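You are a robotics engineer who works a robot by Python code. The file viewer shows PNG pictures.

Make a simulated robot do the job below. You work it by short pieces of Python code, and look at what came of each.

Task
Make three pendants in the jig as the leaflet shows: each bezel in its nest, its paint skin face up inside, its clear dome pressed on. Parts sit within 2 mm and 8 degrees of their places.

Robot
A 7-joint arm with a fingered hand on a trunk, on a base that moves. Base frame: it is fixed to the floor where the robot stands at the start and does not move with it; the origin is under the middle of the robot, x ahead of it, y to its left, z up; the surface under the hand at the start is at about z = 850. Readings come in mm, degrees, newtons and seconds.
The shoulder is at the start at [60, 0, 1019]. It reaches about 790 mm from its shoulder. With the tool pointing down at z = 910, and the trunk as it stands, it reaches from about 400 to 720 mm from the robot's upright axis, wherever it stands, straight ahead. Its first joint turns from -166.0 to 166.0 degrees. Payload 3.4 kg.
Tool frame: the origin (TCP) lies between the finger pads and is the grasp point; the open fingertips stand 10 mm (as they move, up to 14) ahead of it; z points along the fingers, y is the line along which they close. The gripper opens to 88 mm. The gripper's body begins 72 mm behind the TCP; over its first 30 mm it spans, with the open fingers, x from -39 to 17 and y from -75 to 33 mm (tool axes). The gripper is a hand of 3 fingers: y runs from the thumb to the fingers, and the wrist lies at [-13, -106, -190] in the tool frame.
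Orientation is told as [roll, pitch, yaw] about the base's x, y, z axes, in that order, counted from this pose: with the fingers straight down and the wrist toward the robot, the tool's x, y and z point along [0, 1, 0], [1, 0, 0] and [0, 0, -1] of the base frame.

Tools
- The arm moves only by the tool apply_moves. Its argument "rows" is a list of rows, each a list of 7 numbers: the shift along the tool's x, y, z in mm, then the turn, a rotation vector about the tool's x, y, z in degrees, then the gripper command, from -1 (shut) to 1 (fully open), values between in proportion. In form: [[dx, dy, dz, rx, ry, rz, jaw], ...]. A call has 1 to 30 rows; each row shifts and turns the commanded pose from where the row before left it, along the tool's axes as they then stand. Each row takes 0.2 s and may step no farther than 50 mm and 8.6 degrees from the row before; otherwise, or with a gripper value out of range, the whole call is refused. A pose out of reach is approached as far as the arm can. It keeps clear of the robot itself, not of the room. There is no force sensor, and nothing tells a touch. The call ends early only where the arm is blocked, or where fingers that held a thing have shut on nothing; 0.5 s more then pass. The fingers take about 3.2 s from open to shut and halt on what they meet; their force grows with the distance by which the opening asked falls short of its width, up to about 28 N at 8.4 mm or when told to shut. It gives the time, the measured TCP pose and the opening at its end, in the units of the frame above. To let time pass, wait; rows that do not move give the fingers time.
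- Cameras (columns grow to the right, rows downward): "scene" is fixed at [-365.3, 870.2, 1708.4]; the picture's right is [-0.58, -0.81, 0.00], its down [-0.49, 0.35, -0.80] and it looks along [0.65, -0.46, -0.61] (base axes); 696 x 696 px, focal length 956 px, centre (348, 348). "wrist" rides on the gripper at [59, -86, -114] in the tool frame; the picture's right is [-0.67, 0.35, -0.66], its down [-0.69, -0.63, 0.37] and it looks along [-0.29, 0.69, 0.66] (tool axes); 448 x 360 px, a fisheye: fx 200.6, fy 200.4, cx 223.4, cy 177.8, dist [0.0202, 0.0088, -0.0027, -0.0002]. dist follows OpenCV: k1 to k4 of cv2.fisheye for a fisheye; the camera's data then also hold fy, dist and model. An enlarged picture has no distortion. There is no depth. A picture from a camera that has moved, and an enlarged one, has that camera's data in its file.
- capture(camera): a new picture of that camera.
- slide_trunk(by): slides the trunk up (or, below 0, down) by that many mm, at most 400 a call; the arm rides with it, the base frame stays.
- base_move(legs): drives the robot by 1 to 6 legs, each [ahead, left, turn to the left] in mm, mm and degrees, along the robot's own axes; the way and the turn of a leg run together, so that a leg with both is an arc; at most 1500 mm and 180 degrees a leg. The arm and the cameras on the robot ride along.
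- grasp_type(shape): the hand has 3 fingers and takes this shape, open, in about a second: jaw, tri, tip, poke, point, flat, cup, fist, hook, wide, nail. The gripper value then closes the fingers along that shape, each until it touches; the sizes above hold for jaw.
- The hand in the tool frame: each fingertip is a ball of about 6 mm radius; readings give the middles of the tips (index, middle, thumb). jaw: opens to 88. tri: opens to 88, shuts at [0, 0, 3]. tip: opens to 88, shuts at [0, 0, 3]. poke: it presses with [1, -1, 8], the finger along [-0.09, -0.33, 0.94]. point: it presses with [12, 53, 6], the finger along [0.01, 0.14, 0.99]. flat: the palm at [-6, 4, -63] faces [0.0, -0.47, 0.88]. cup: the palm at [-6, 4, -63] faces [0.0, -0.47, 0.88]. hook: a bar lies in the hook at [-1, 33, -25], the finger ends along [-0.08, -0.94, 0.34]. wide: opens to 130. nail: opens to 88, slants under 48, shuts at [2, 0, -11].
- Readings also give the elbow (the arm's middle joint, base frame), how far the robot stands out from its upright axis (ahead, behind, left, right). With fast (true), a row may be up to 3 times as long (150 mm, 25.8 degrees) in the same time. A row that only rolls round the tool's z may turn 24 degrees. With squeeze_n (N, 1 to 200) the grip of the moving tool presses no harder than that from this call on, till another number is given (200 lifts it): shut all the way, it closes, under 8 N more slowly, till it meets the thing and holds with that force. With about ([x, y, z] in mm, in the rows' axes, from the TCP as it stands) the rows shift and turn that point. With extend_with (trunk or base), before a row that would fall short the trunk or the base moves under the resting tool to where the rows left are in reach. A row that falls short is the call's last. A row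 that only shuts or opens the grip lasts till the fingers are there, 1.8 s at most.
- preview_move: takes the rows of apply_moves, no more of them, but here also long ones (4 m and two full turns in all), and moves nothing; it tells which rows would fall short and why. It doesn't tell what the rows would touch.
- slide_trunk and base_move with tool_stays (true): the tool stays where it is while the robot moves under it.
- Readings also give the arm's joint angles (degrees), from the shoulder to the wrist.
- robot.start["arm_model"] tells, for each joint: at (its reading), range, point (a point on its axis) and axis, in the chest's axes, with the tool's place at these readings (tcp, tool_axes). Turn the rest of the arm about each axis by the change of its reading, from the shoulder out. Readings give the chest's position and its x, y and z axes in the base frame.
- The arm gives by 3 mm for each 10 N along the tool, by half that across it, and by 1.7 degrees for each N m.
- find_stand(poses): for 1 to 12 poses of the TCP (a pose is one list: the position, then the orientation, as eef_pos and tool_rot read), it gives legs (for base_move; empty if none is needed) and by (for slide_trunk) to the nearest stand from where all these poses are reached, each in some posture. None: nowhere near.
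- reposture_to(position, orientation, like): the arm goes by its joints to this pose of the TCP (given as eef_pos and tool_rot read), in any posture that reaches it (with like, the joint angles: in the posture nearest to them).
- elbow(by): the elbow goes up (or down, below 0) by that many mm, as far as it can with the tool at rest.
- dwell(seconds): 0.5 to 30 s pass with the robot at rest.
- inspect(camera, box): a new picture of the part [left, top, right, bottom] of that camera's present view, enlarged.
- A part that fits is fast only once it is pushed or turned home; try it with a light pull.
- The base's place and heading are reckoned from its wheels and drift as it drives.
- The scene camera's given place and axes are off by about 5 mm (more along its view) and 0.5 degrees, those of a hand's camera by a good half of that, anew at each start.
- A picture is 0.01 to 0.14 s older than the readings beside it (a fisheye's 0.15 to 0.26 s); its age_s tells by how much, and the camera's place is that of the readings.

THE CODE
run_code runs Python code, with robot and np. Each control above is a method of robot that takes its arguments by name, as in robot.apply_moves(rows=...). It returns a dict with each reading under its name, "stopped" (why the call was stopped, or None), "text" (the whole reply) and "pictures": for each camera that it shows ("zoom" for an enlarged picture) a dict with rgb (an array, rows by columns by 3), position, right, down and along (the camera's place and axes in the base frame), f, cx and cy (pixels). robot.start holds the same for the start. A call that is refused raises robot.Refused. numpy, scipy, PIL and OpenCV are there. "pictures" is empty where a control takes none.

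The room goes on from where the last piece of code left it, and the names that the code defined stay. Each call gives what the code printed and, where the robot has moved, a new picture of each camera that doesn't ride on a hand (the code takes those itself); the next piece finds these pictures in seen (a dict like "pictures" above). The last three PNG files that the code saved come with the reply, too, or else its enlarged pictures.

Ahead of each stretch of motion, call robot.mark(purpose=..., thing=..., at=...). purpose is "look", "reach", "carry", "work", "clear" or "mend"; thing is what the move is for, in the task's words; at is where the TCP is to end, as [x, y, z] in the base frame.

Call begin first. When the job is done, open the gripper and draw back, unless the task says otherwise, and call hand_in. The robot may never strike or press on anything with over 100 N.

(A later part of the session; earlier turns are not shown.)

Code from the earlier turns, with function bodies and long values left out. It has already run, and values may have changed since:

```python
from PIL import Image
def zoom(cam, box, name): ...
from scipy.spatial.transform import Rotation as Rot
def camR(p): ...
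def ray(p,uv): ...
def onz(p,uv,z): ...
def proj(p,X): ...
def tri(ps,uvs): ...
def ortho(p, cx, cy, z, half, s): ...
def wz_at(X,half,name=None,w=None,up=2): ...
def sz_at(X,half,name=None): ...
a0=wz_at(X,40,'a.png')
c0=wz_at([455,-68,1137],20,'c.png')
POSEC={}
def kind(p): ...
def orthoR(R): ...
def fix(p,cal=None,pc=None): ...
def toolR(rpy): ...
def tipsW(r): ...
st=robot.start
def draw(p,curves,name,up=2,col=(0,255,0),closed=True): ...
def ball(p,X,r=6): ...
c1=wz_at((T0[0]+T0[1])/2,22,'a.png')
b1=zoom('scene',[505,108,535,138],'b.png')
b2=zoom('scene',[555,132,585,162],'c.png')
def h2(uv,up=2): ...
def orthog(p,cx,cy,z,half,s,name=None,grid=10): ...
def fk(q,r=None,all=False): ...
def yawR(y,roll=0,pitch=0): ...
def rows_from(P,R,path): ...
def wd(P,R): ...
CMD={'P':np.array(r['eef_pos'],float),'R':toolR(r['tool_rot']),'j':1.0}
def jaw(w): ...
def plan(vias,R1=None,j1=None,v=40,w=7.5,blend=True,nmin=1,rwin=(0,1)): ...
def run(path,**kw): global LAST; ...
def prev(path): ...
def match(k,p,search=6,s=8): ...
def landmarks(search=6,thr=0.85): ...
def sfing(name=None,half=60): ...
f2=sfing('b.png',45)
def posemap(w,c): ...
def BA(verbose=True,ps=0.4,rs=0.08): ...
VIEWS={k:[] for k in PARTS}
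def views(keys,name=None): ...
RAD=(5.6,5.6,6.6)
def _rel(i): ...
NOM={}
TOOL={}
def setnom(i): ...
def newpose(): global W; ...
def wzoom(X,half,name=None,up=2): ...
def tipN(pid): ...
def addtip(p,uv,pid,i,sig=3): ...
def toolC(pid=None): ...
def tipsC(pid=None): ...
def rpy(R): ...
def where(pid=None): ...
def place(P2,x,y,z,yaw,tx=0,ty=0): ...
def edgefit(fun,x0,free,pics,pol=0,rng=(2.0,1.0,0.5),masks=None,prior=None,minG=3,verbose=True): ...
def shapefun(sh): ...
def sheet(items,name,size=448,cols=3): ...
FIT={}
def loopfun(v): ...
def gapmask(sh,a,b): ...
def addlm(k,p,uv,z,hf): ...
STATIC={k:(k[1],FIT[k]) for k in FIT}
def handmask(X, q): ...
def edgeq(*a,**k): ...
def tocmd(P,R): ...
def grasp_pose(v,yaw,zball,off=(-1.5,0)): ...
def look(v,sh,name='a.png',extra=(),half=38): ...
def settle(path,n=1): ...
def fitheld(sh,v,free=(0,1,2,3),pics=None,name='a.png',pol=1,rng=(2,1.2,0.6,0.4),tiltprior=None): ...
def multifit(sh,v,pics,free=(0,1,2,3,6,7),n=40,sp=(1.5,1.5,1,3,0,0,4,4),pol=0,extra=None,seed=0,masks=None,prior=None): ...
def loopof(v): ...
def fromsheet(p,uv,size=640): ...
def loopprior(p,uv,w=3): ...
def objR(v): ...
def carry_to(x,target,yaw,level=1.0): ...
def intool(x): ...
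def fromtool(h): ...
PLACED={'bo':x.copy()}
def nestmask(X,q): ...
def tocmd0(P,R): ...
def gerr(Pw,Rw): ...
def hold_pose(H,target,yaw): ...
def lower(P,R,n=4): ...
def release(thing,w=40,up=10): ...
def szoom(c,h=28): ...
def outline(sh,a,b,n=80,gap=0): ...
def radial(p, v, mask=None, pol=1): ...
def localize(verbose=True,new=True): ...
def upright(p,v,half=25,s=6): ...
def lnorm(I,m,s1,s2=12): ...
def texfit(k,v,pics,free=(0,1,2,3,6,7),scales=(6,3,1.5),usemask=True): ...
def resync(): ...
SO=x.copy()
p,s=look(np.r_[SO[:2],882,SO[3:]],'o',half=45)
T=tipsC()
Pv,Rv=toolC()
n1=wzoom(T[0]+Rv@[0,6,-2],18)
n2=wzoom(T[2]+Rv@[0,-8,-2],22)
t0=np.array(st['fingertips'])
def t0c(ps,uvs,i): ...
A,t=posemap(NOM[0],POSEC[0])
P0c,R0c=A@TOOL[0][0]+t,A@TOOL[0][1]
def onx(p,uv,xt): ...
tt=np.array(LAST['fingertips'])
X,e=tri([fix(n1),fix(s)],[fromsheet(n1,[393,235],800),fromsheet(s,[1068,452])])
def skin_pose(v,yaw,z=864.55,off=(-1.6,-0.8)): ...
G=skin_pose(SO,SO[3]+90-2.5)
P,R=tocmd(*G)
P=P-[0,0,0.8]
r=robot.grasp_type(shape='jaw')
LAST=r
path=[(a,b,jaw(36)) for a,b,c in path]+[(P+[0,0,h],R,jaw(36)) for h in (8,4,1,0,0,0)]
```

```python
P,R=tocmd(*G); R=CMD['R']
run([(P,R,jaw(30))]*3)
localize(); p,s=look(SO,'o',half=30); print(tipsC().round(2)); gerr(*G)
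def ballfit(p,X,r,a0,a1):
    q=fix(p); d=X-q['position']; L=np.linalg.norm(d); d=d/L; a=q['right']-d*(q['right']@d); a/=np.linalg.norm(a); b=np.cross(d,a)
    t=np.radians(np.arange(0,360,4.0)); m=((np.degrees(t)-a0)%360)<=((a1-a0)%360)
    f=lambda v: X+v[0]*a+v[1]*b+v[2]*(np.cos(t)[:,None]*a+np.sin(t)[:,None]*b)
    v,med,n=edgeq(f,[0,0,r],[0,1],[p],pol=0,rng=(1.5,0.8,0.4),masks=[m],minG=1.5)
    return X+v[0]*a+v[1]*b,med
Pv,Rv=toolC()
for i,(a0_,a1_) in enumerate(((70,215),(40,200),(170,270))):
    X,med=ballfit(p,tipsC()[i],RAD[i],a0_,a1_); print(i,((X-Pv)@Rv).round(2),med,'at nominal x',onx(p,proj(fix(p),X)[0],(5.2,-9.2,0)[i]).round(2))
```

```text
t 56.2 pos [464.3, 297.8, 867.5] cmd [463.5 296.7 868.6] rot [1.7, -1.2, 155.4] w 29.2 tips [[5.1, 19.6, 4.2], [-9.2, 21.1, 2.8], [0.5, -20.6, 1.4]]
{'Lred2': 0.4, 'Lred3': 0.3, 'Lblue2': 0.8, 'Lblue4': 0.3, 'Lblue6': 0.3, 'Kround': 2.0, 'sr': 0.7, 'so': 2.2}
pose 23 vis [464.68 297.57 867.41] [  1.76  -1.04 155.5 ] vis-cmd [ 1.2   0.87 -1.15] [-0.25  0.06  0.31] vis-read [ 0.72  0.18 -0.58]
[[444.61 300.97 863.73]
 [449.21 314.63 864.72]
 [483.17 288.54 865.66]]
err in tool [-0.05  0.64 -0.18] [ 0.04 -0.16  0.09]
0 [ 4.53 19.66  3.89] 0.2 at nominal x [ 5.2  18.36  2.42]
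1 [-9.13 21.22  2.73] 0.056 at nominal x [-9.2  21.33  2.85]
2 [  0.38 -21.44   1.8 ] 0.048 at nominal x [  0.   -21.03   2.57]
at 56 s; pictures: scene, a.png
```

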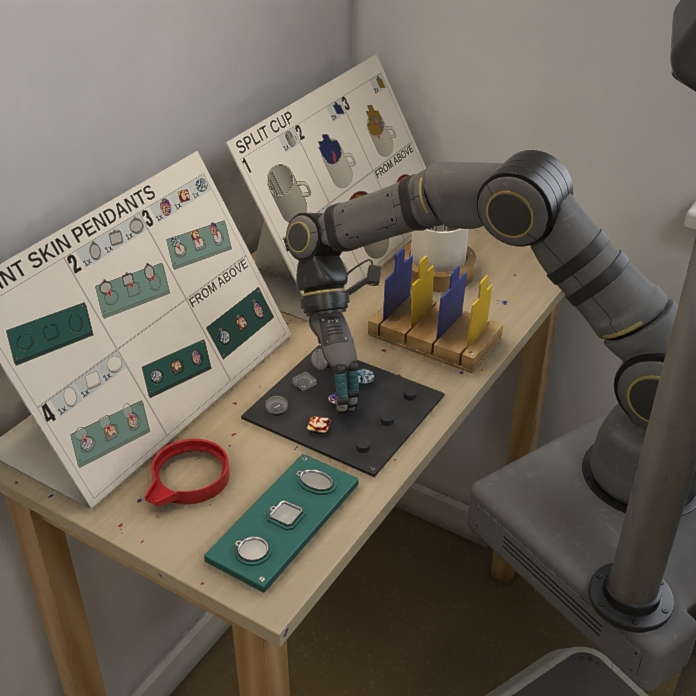

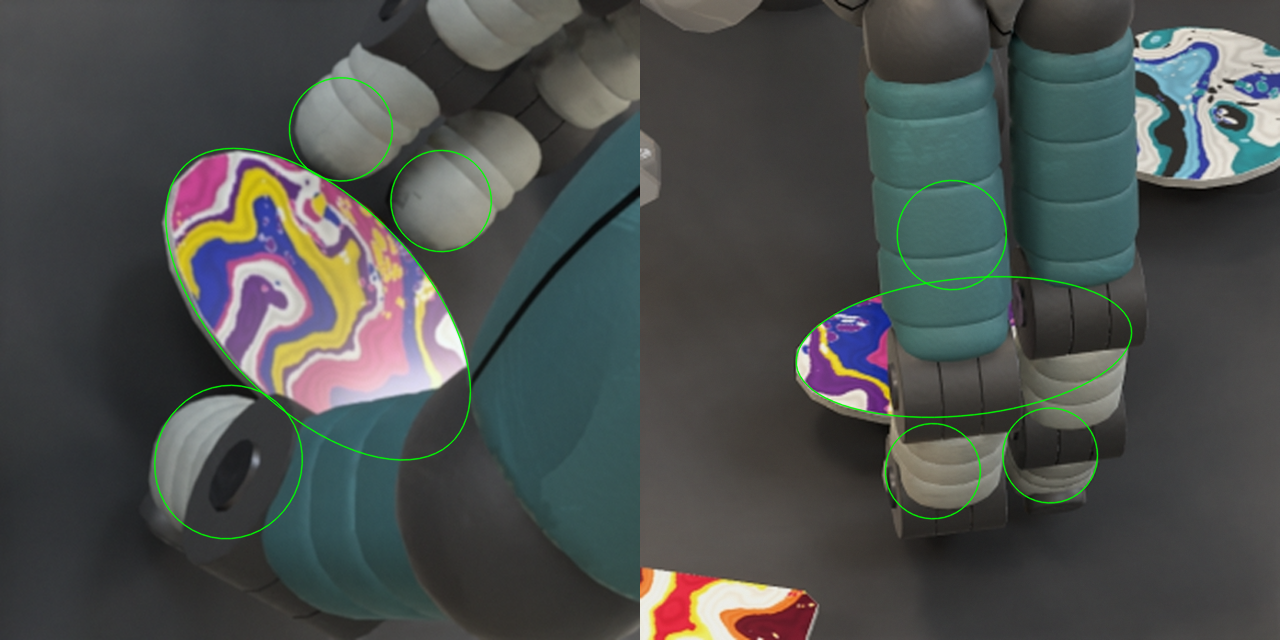

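```python
P=CMD['P'].copy(); R=CMD['R']
run([(P,R,jaw(15))],squeeze_n=4)
del STATIC['so']
localize(); p,s=look(SO,'o',None); x=texfit('so',SO,[p,s]); H=intool(x); print(H[0]); look(x,'o','b.png',half=30);
if LAST['width']>16.5:
    run([(P+[0,0,1.5],R,jaw(15))]+[(P+[0,0,3],R,jaw(15))]*2)
    localize(); p,s=look(SO,'o',None); x=texfit('so',fromtool(H),[p,s]); H=intool(x); print(H[0]); look(x,'o','a.png',half=30);
```

```text
t 57.5 pos [464.3, 297.8, 867.6] cmd [463.5 296.7 868.6] rot [1.7, -1.2, 155.4] w 20.1 tips [[5.5, 14.6, 4.0], [-8.6, 15.5, 2.8], [-0.6, -18.6, 2.3]]
{'Lred2': 0.3, 'Lred3': 0.2, 'Lblue2': 1.0, 'Lblue4': 0.5, 'Lblue6': 0.4, 'Kround': 1.4, 'sr': 1.1}
pose 24 vis [464.71 297.63 867.41] [  1.77  -1.07 155.51] vis-cmd [ 1.23  0.93 -1.15] [-0.25  0.09  0.32] vis-read [ 0.69  0.24 -0.69]
so [465.58 299.39 865.73  69.76  20.34  12.61  -0.38  -0.57] res [0.13, 0.05] [8902, 1931]
[-2.02008592 -0.0995527   1.61582764]
t 58.2 pos [465.0, 298.4, 871.0] cmd [463.5 296.7 871.6] rot [1.7, -1.2, 155.5] w 19.8 tips [[5.5, 14.6, 4.0], [-8.6, 15.5, 2.8], [0.1, -17.3, 3.2]]
{'Lred2': 0.2, 'Lred3': 0.1, 'Lblue2': 0.7, 'Lblue4': 0.5, 'Lblue6': 0.4, 'Kround': 1.2, 'sr': 1.0}
pose 25 vis [465.06 297.81 868.57] [  1.78  -1.06 155.5 ] vis-cmd [ 1.58  1.11 -2.99] [-0.27  0.08  0.31] vis-read [ 0.67 -1.   -2.48]
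so [466.24 299.19 866.87  70.12  20.34  12.61   0.48  -0.61] res [0.12, 0.14] [8454, 1887]
[-1.80266351 -0.53407785  1.63655257]
at 58 s; pictures: scene, b.png, a.png
```

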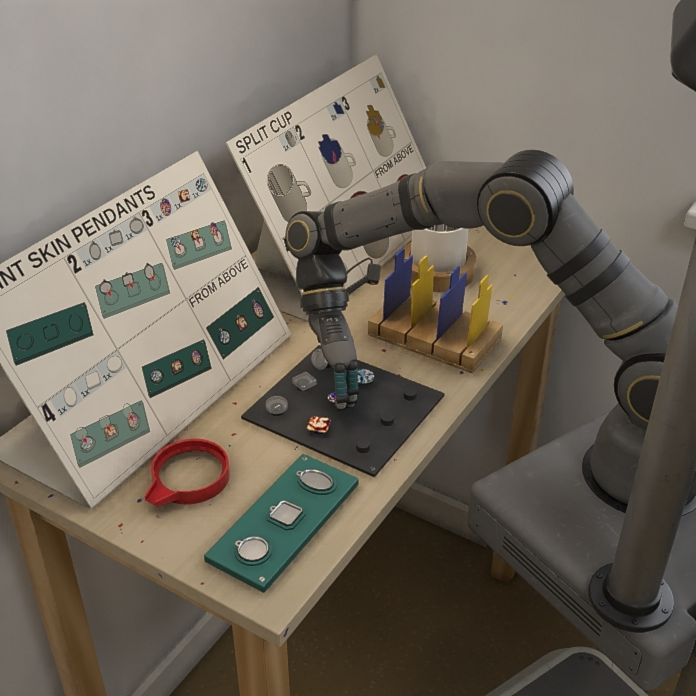

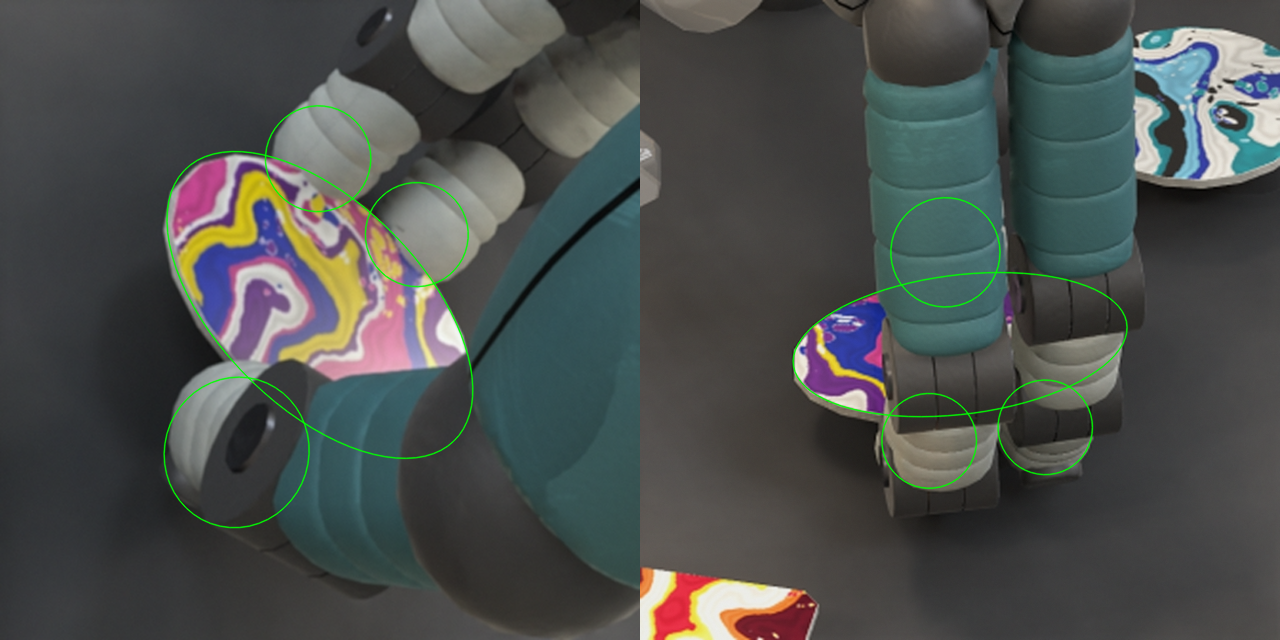

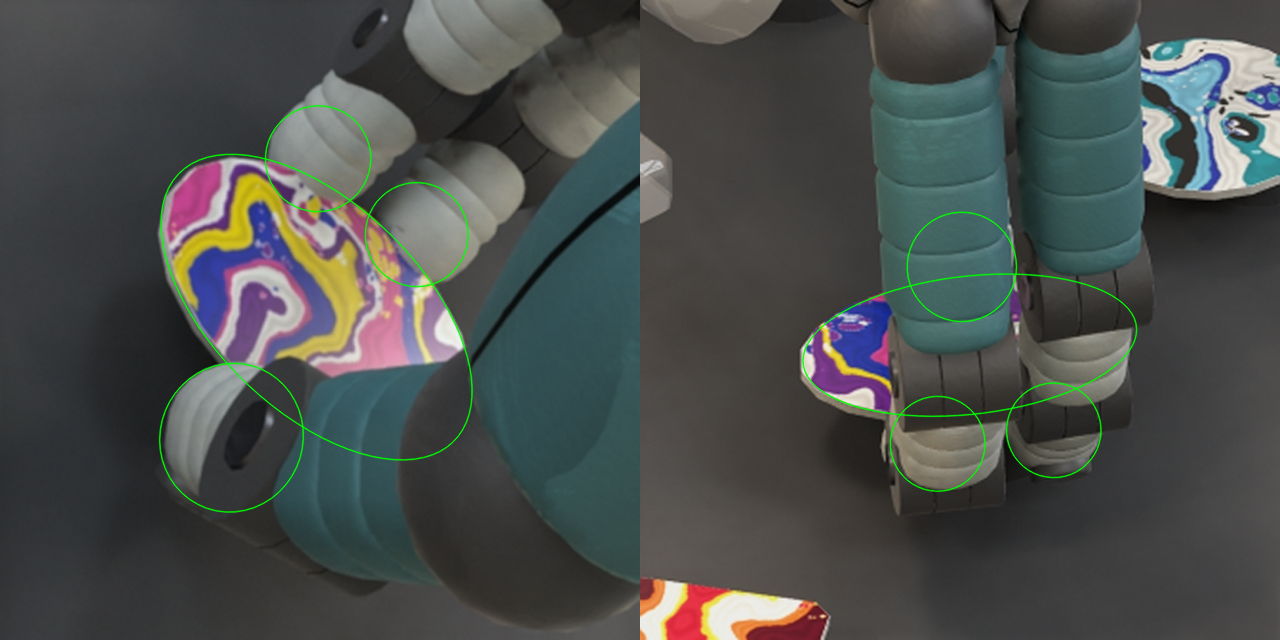

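```python
LAST=robot.dwell(seconds=0.8); print(LAST['time'],LAST['width'],LAST['fingertips'])
localize(); p,s=look(fromtool(H),'o',None); x=texfit('so',fromtool(H),[p,s]); H=intool(x); print(H[0]); look(x,'o','a.png',half=30);
```

```text
59.0 19.8 [[5.5, 14.6, 4.0], [-8.6, 15.5, 2.8], [0.1, -17.3, 3.2]]
{'Lred2': 0.2, 'Lred3': 0.1, 'Lblue2': 0.8, 'Lblue4': 0.5, 'Lblue6': 0.3, 'Kround': 1.2, 'sr': 0.9}
pose 26 vis [464.62 298.44 869.91] [  1.77  -1.05 155.51] vis-cmd [ 1.14  1.74 -1.65] [-0.26  0.07  0.31] vis-read [ 0.25 -0.4  -1.19]
so [465.64 300.09 867.9   70.2   20.34  12.61   0.68  -0.37] res [0.12, 0.05] [8417, 1919]
[-1.985417   -0.2774371   1.94792093]
at 59 s; pictures: scene, a.png
```

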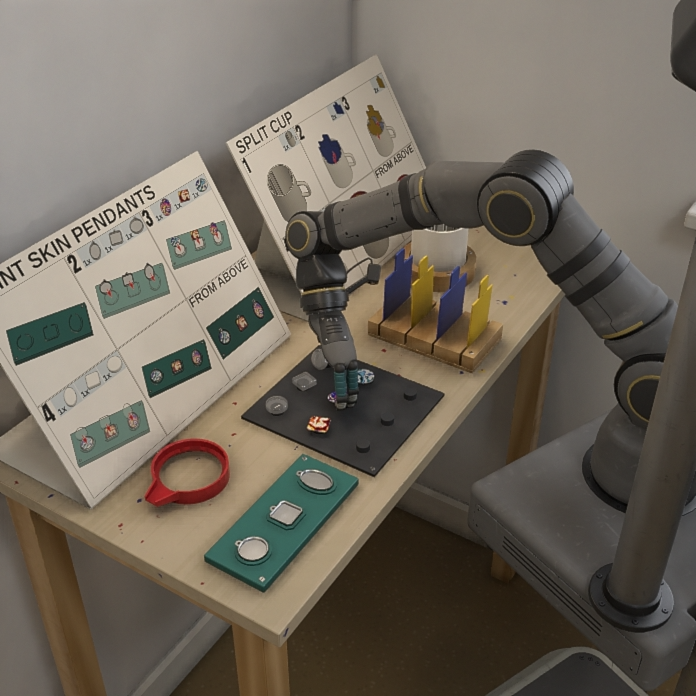

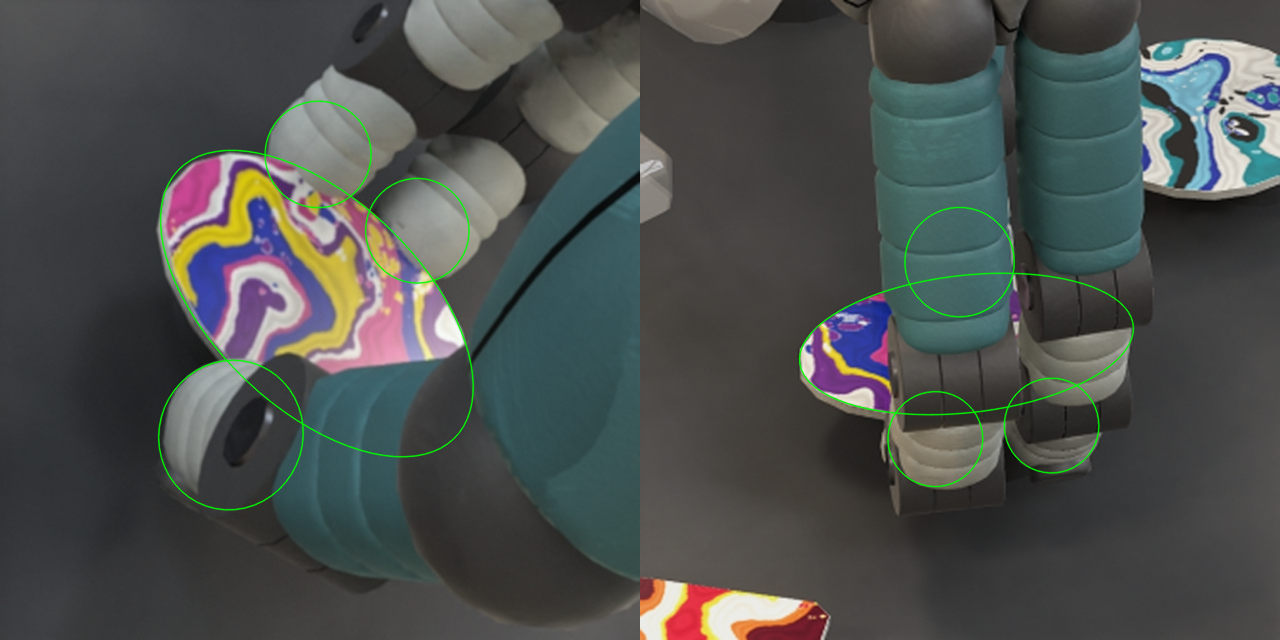

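```python
N=PLACED['bo']; OFF=np.array([1.0,2.6,-0.8])
P,R=tocmd0(*hold_pose(H,[N[0],N[1],880],22.4))
robot.mark(purpose='carry',thing='oval paint skin',at=(P-[0,0,7]).round(1).tolist())
run(settle(plan([CMD['P']+[0,0,20],P+[0,0,10],P],R,None,v=24,rwin=(0.1,0.9)),3))
localize(); x=fromtool(H); print(x.round(2))
p,s=look(x,'o',None); x=texfit('so',x,[p,s]); print(tipsC().round(1)); H=intool(x); print(H[0],'err',(x[:2]-N[:2]).round(2))
look(x,'o',extra=[shapefun('o')(N)]);
```

```text
t 62.2 pos [351.5, 414.7, 883.2] cmd [351.  413.5 882.8] rot [2.9, -1.2, 107.5] w 19.4 tips [[5.5, 14.6, 4.0], [-8.6, 15.5, 2.8], [1.4, -19.2, 2.9]]
{'Lred2': 0.6, 'Lred3': 0.6, 'Lblue2': 0.6, 'Lred5': 1.1, 'Ksq': 0.5, 'Sjig1': 2.3, 'Sjig2': 0.8, 'br': 0.5}
pose 27 vis [351.05 414.19 882.2 ] [  2.84  -1.31 107.62] vis-cmd [ 0.07  0.7  -0.64] [0.01 0.29 0.19] vis-read [-0.27 -0.01 -1.11]
[352.92 414.54 880.15  22.34  20.34  12.61   0.11   0.34]
so [352.42 414.21 880.22  20.42  20.34  12.61   0.32   0.26] res [0.12, 0.13] [8829, 8290]
[[341.2 426.5 878.8]
 [354.4 431.6 879.3]
 [355.4 395.5 878.9]]
[-1.408187   -0.4413772   1.89950581] err [-1.44 -2.23]
at 62 s; pictures: scene, a.png
```

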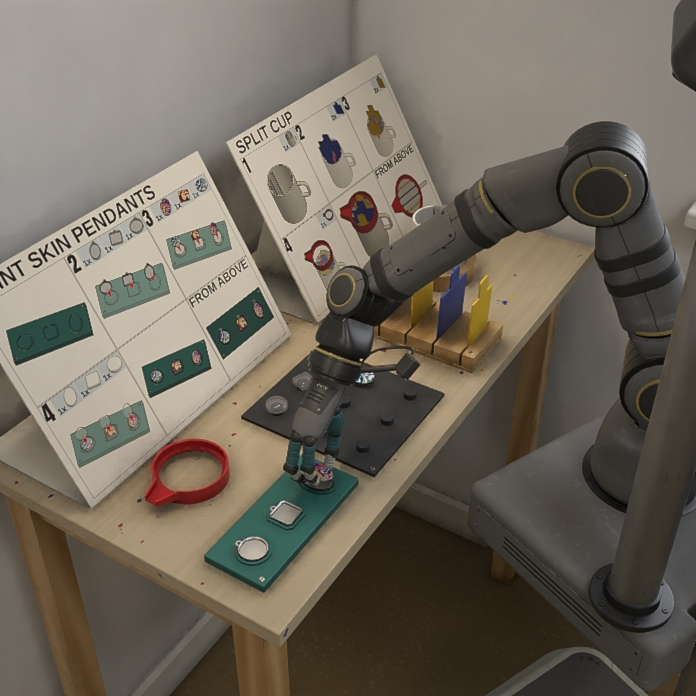

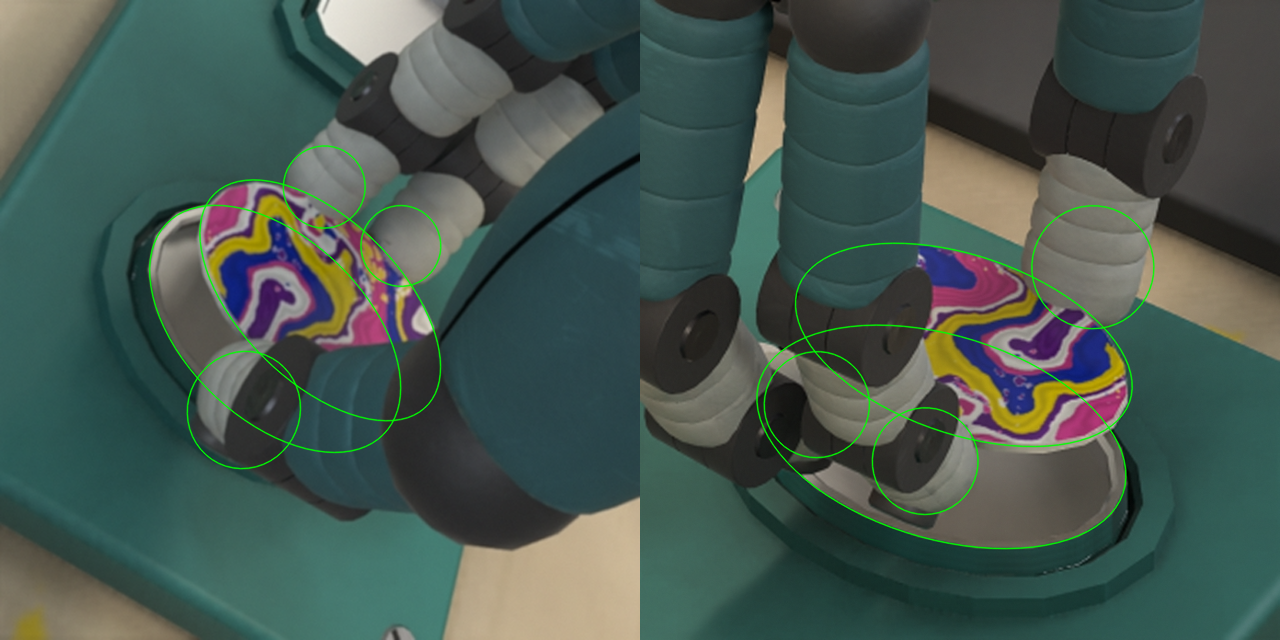

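```python
CEN={}
def farmask(X,q):
    t=np.roll(X,-1,0)-np.roll(X,1,0); n=np.c_[t[:,1],-t[:,0]]; n/=np.linalg.norm(n,axis=1,keepdims=True); d=q['position']-X; d/=np.linalg.norm(d,axis=1,keepdims=True)
    return np.sum(n*d[:,:2],1)<0.03
for k in ('so','ss','sr'):
    V=VIEWS[k] if k!='sr' else [VIEWS['sr'][0],VIEWS['bs'][2],a0]
    y=edgefit(shapefun(k[1]),np.r_[FIT[k][:2],865.25,FIT[k][3:]],[0,1,4] if k=='sr' else [0,1,3,4,5],V,pol=0,rng=(0.7,0.4),masks=[farmask]*3)
    CEN[k]=(objR(FIT[k]).T@np.r_[y[:2]-FIT[k][:2],0],y[3]-FIT[k][3],y[4:6]); print(k,CEN[k])
def true(k,x):
    y=x.copy(); y[:3]+=objR(x)@CEN[k][0]; y[3]+=CEN[k][1]; y[4:6]=CEN[k][2]; return y
xt=true('so',x)
P,R=carry_to(xt,[N[0]+0.05,N[1]-0.12,x[2]-6.0],22.4,level=0.0)
run(settle(lower(P,R,4),1))
localize(); x=fromtool(H)
p,s=look(x,'o',None); x=texfit('so',x,[p,s]); print(tipsC().round(1)); H=intool(x); xt=true('so',x); print(H[0],'err',(xt[:2]-N[:2]).round(2),xt[3]-N[3])
look(xt,'o',extra=[shapefun('o')(N)]);
```

```text
[463.01 299.15 865.25  63.04  20.03  12.6 ] med 0.05 n [41, 45, 48]
so (array([ 0.29659927, -0.04470844,  0.        ]), np.float64(0.24614339356069337), array([20.02592254, 12.60113184]))
[438.71 356.51 865.25  42.8   13.17   2.  ] med 0.036 n [41, 40, 40]
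ss (array([0.25003106, 0.19253204, 0.        ]), np.float64(3.6763773813675016e-05), array([13.16778489,  2.00388255]))
[487.9  249.24 865.25  22.9   15.09  14.8 ] med 0.073 n [41, 46, 25]
sr (array([ 0.21522834, -0.01418609,  0.        ]), np.float64(0.0), array([15.09133817, 14.8       ]))
t 63.7 pos [353.1, 415.4, 877.1] cmd [352.2 415.5 876.8] rot [2.9, -1.1, 109.1] w 19.2 tips [[5.5, 14.6, 4.0], [-8.6, 15.5, 2.8], [1.4, -19.2, 2.9]]
{'Lred2': 0.1, 'Lred3': 0.7, 'Lblue2': 1.0, 'Lred5': 0.4, 'Ly2': 0.7, 'ss': 2.0, 'Sjig1': 1.6, 'Sjig2': 0.6, 'br': 0.3}
pose 28 vis [351.68 416.99 876.68] [  2.9   -1.13 109.28] vis-cmd [-0.51  1.5  -0.16] [-0.19  0.3   0.1 ] vis-read [-0.75  1.29 -0.45]
so [353.07 417.07 874.47  22.34  20.34  12.61   1.97   0.18] res [0.18, 0.2] [8813, 8011]
[[341.5 429.  873.3]
 [354.5 434.5 873.8]
 [356.5 398.4 873.5]]
[-1.45537292 -0.42978348  2.13012724] err [-0.5  0.7] 0.28431889326019544
at 64 s; pictures: scene, a.png
```

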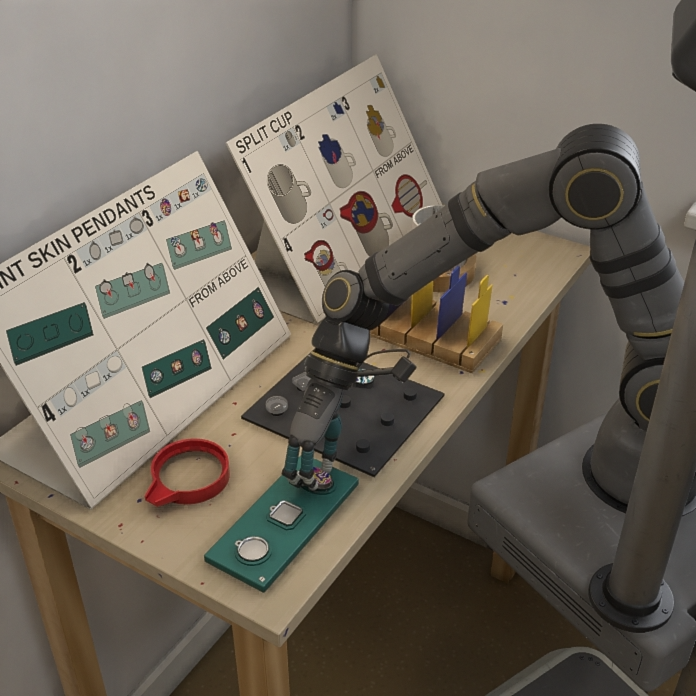

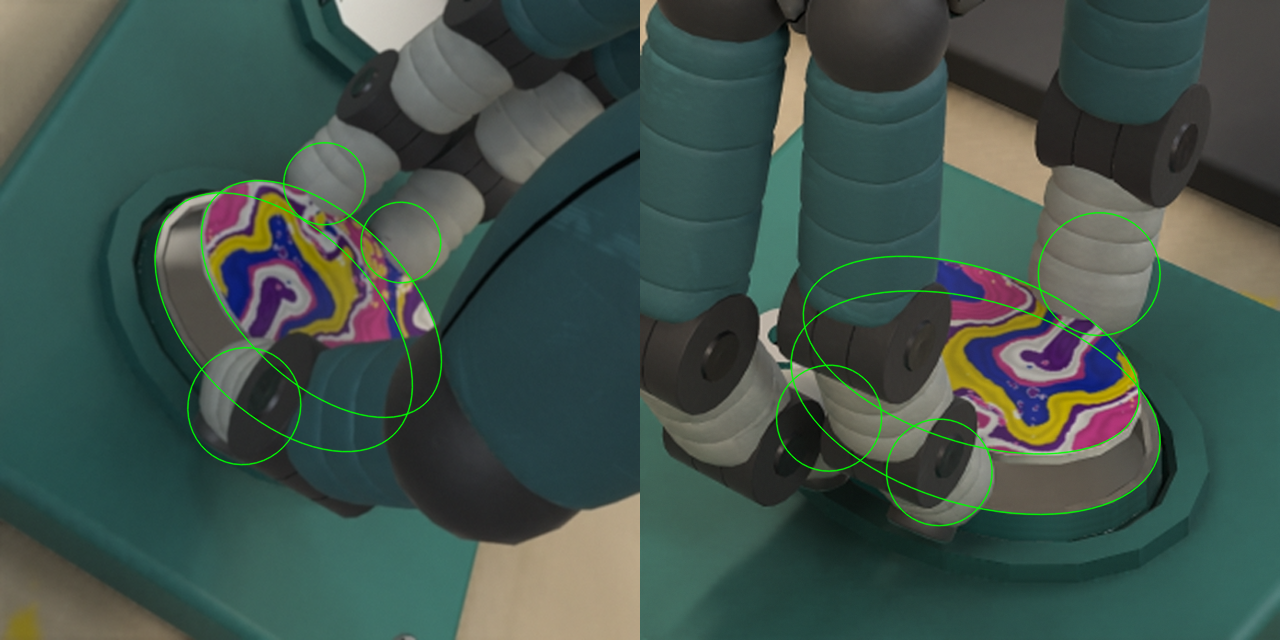

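```python
def trim(d,dyaw=0,about=None,n=3):
    D=Rot.from_euler('z',dyaw,degrees=True).as_matrix(); P=CMD['P']+d
    if about is not None: Pv,_=toolC(); P=P+(D@(Pv-about[:3])-(Pv-about[:3]))
    return run([(P,D@CMD['R'],CMD['j'])]*n)
def skincheck(k,N,name='a.png'):
    global H,x,xt,p,s
    localize(); x=fromtool(H)
    p,s=look(x,k[1],None); x=texfit(k,x,[p,s]); print(tipsC().round(1)); H=intool(x); xt=true(k,x); print(H[0].round(2),'err',(xt[:2]-N[:2]).round(2),round(xt[3]-N[3],2))
    look(xt,k[1],name,extra=[shapefun(k[1])(N)])
trim(np.array([0.6,-0.85,-0.8])); skincheck('so',N)
```

```text
t 64.6 pos [352.9, 416.4, 876.7] cmd [352.8 414.6 876. ] rot [2.9, -1.1, 109.1] w 19.5 tips [[5.5, 14.6, 4.0], [-8.6, 15.5, 2.8], [1.1, -18.6, 3.3]]
{'Lred2': 0.5, 'Lred3': 0.3, 'Lblue2': 0.7, 'Lred5': 0.5, 'Ly2': 0.6, 'ss': 1.8, 'Sjig1': 1.5, 'Sjig2': 0.8, 'br': 0.2}
pose 29 vis [352.1  416.9  875.66] [  2.9   -1.12 109.26] vis-cmd [-0.68  2.26 -0.37] [-0.2   0.3   0.09] vis-read [-0.83 -0.06 -0.32]
so [353.9  417.44 873.65  23.54  20.34  12.61   1.15  -0.85] res [0.18, 0.17] [8653, 7714]
[[341.9 428.9 872.2]
 [354.9 434.4 872.7]
 [357.  399.  872.1]]
[-1.98 -0.13  1.92] err [0.33 1.08] 1.49
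at 65 s; pictures: scene, a.png
```

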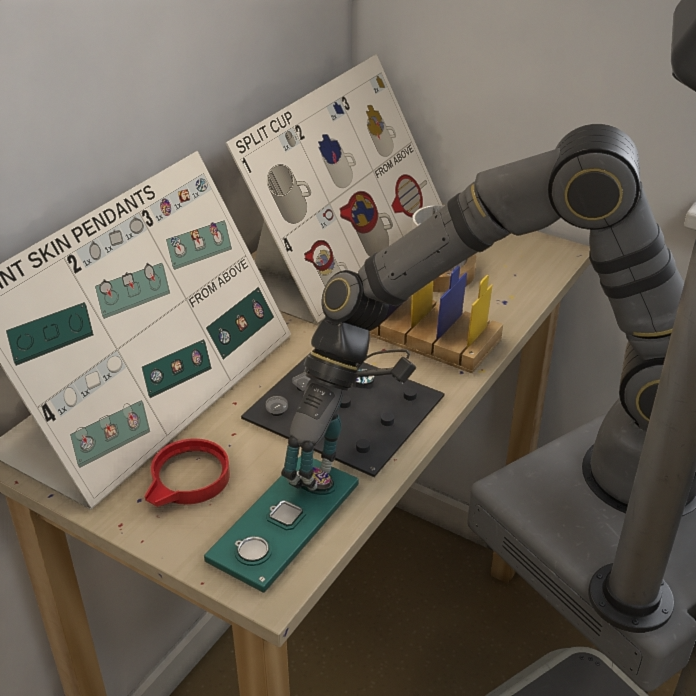

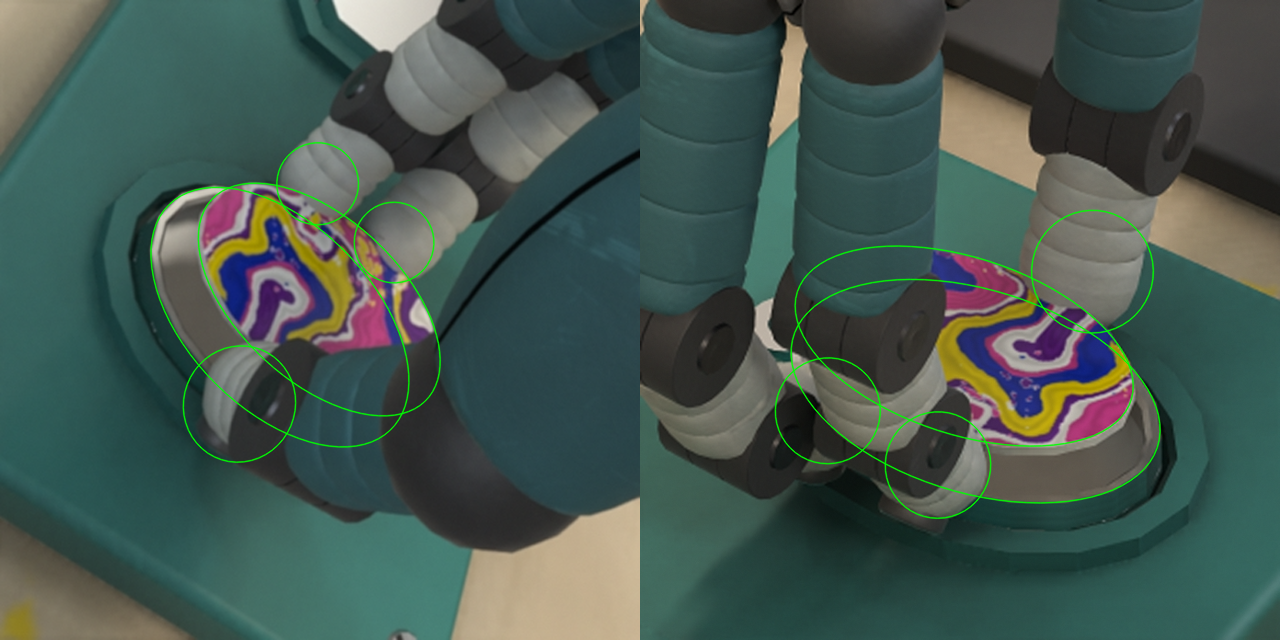

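```python
trim(np.array([-0.1,-1.0,0.1]),-0.5,xt); skincheck('so',N)
```

```text
t 65.3 pos [354.3, 414.9, 874.1] cmd [352.7 413.7 876.1] rot [2.6, -1.2, 108.7] w 19.5 tips [[5.5, 14.6, 4.0], [-8.6, 15.5, 2.8], [1.2, -18.0, 3.0]]
{'Lred2': 0.3, 'Lred3': 0.8, 'Lblue2': 0.7, 'Lred5': 0.9, 'Ly2': 0.1, 'ss': 2.1, 'Sjig1': 2.6, 'Sjig2': 0.7, 'br': 0.2}
pose 30 vis [352.42 415.6  874.56] [  2.85  -1.16 108.92] vis-cmd [-0.26  1.94 -1.58] [-0.15  0.27  0.24] vis-read [-1.03 -0.03 -0.65]
so [354.21 415.83 872.62  22.08  20.34  12.61   0.07  -0.83] res [0.11, 0.12] [8415, 7819]
[[342.3 427.6 871.1]
 [355.4 433.1 871.6]
 [357.  398.2 871.3]]
[-1.87 -0.4   1.84] err [ 0.64 -0.54] 0.02
at 65 s; pictures: scene, a.png
```

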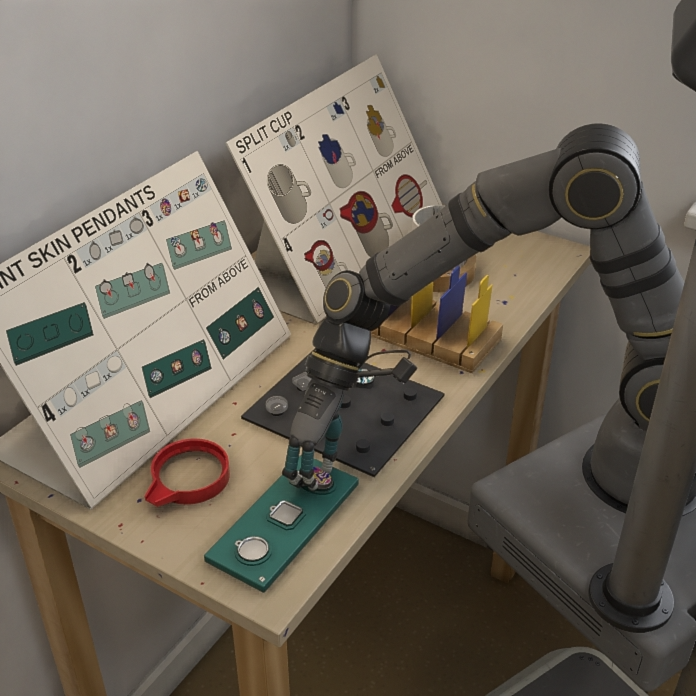

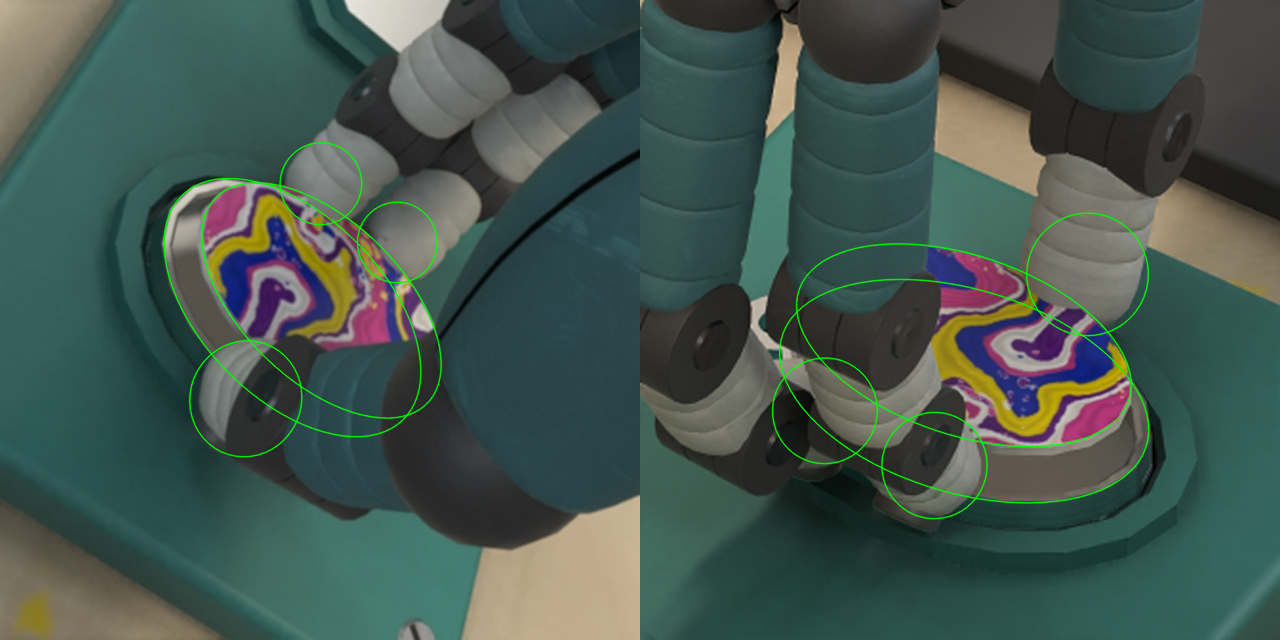

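```python
release('oval paint skin',38,up=24)
s=szoom(N); Image.fromarray(s['rgb']).save('b.png')
newpose(); p=wzoom(N[:3],36,'a.png')
```

```text
t 67.5 pos [351.8, 415.1, 899.6] cmd [352.7 413.7 900.1] rot [2.6, -1.1, 108.7] w 37.6 tips [[4.4, 25.7, 2.9], [-8.5, 24.9, 2.2], [0.2, -25.1, 3.0]]
at 68 s; pictures: scene, b.png, a.png
```

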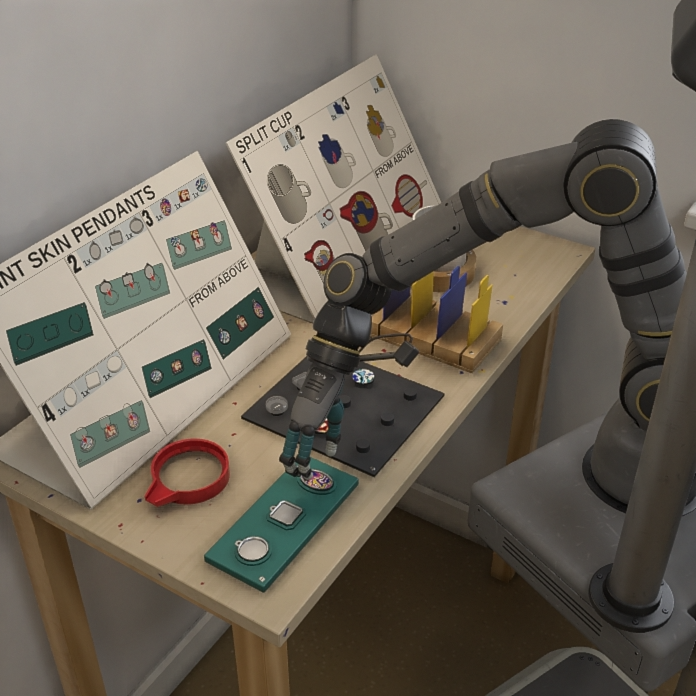

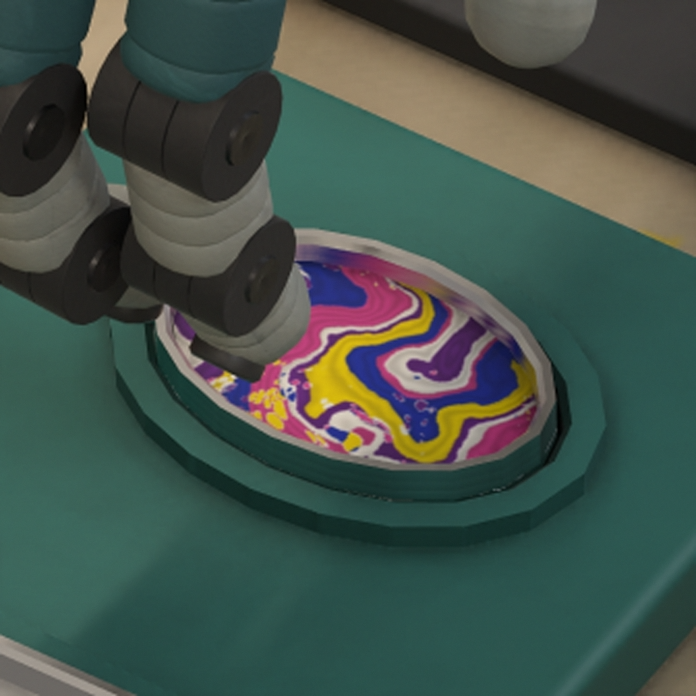

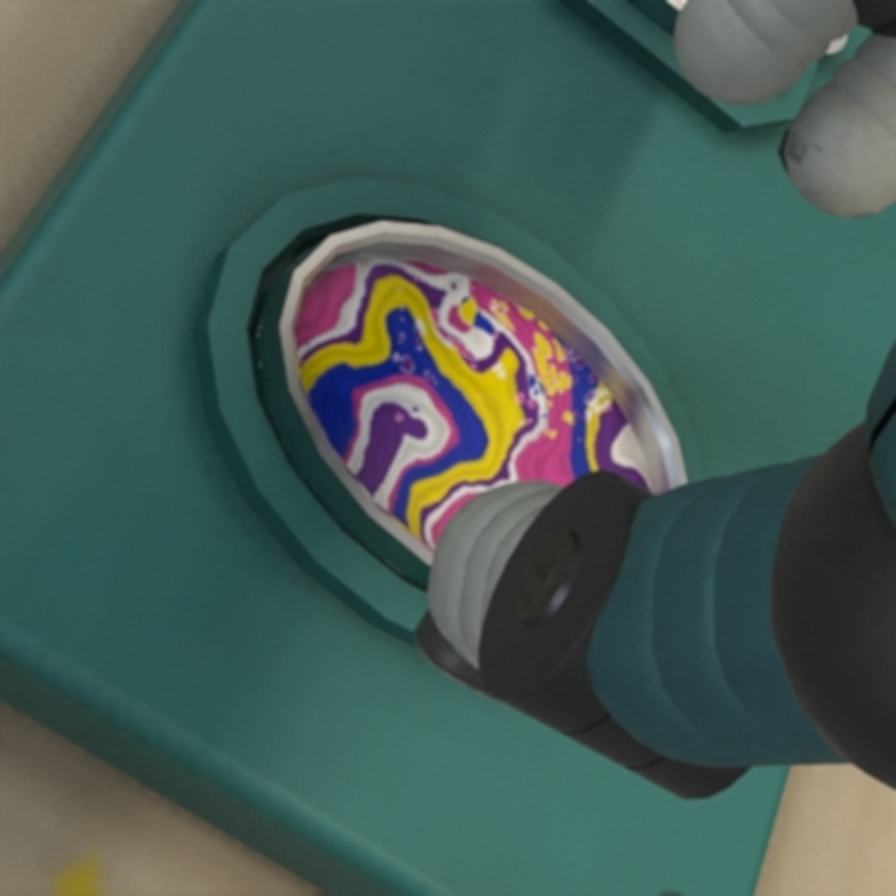

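```python
SS=true('ss',np.r_[FIT['ss'],0,0]); SS[2]=865.25
G=skin_pose(SS,SS[3]+90-1.5,z=864.45,off=(-1.6,-0.4))
OFF=np.array([0.9,1.0,-1.1])
P,R=tocmd0(*G)
robot.mark(purpose='reach',thing='square paint skin',at=P.round(1).tolist())
run(settle(plan([P+[0,0,30],P],R,jaw(35),v=30,rwin=(0,0.85)),3))
s=szoom(N); PLACED['bo']=edgefit(shapefun('o'),PLACED['bo'],[0,1,3],[s],pol=1,rng=(1,0.6,0.4)); STATIC['bo']=('o',PLACED['bo'])
localize(); look(SS,'s',half=30); print(tipsC().round(2)); gerr(*G)
```

```text
t 69.6 pos [437.8, 355.9, 867.5] cmd [436.4 354.8 868.6] rot [1.5, -1.2, 131.1] w 36.4 tips [[4.5, 23.9, 2.7], [-9.0, 24.0, 2.0], [0.2, -25.1, 3.0]]
[353.92 416.19 866.6   22.35  21.96  14.51   0.24   0.25] med 0.042 n [77]
{'Lred2': 0.4, 'Lred3': 0.6, 'Lblue6': 1.1, 'Ksq': 0.1, 'Ly2': 1.0, 'ss': 0.9, 'sr': 1.4, 'Smat2': 0.4, 'bo': 0.4, 'bs': 0.6, 'br': 0.8}
pose 32 vis [436.91 355.81 865.99] [  1.67  -1.11 131.11] vis-cmd [ 0.47  1.04 -2.61] [-0.06  0.07  0.07] vis-read [-0.35 -0.06 -1.1 ]
[[417.72 370.84 863.88]
 [427.84 379.8  864.19]
 [453.15 336.75 862.51]]
err in tool [-0.26 -0.29 -1.53] [ 0.11 -0.07 -0.18]
at 70 s; pictures: scene, a.png
```

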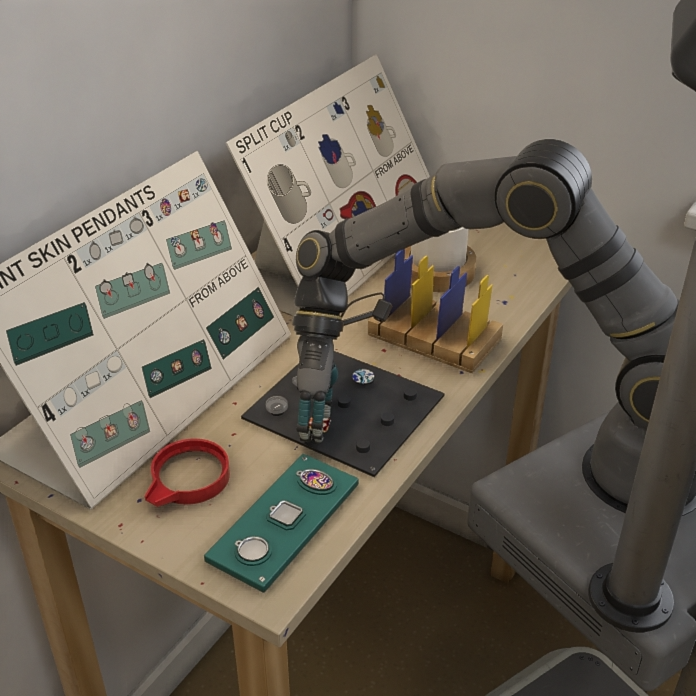

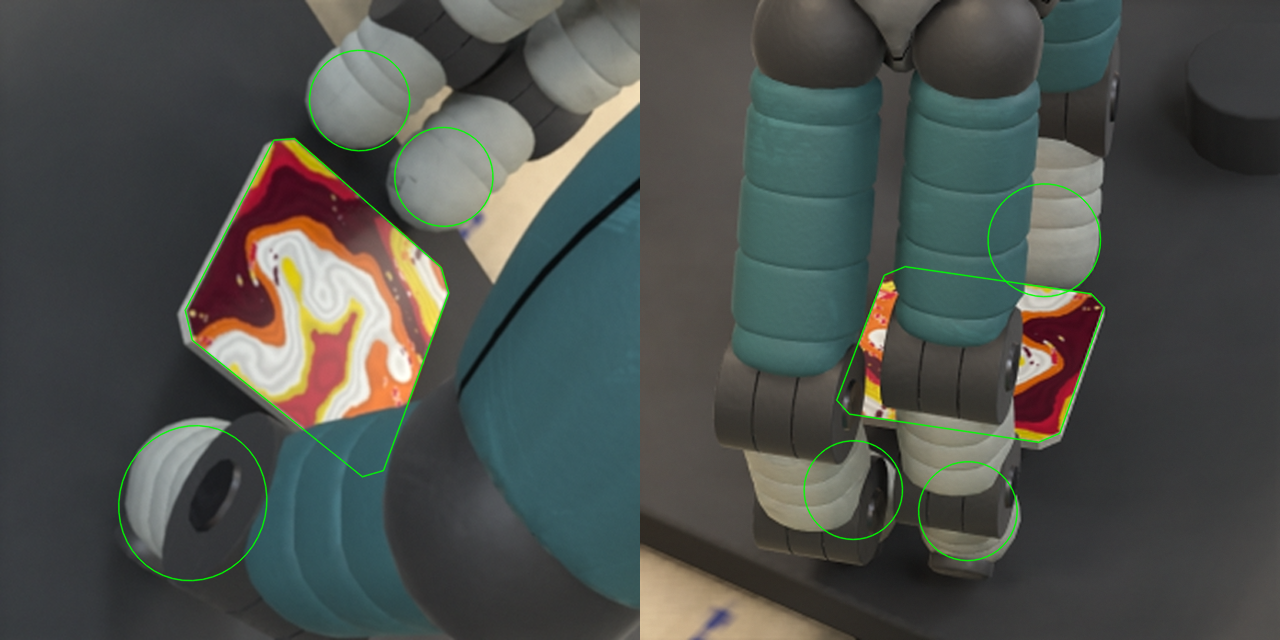

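```python
P,R=tocmd(*G); R=CMD['R']
run([(P,R,jaw(31))]*4)
localize(); look(SS,'s',half=30); print(tipsC().round(2)); gerr(*G)
```

```text
t 70.6 pos [438.7, 356.0, 868.6] cmd [436.9 354.7 870.1] rot [1.5, -1.2, 131.1] w 30.9 tips [[5.5, 21.3, 2.9], [-9.0, 20.3, 2.6], [0.3, -20.3, 2.1]]
{'Lred2': 0.5, 'Lred3': 0.4, 'Lblue6': 2.0, 'Ly2': 1.2, 'ss': 5.2, 'sr': 1.1, 'Smat2': 0.8, 'bo': 0.4, 'bs': 0.5, 'br': 0.8}
pose 33 vis [437.58 356.19 867.57] [  1.6   -1.09 131.08] vis-cmd [ 0.7   1.46 -2.55] [-0.03  0.01  0.04] vis-read [-0.33  0.07 -1.07]
[[419.35 368.62 865.23]
 [430.93 377.39 865.1 ]
 [450.62 340.69 865.09]]
err in tool [ 0.46 -0.17  0.08] [ 0.1   0.01 -0.21]
at 71 s; pictures: scene, a.png
```

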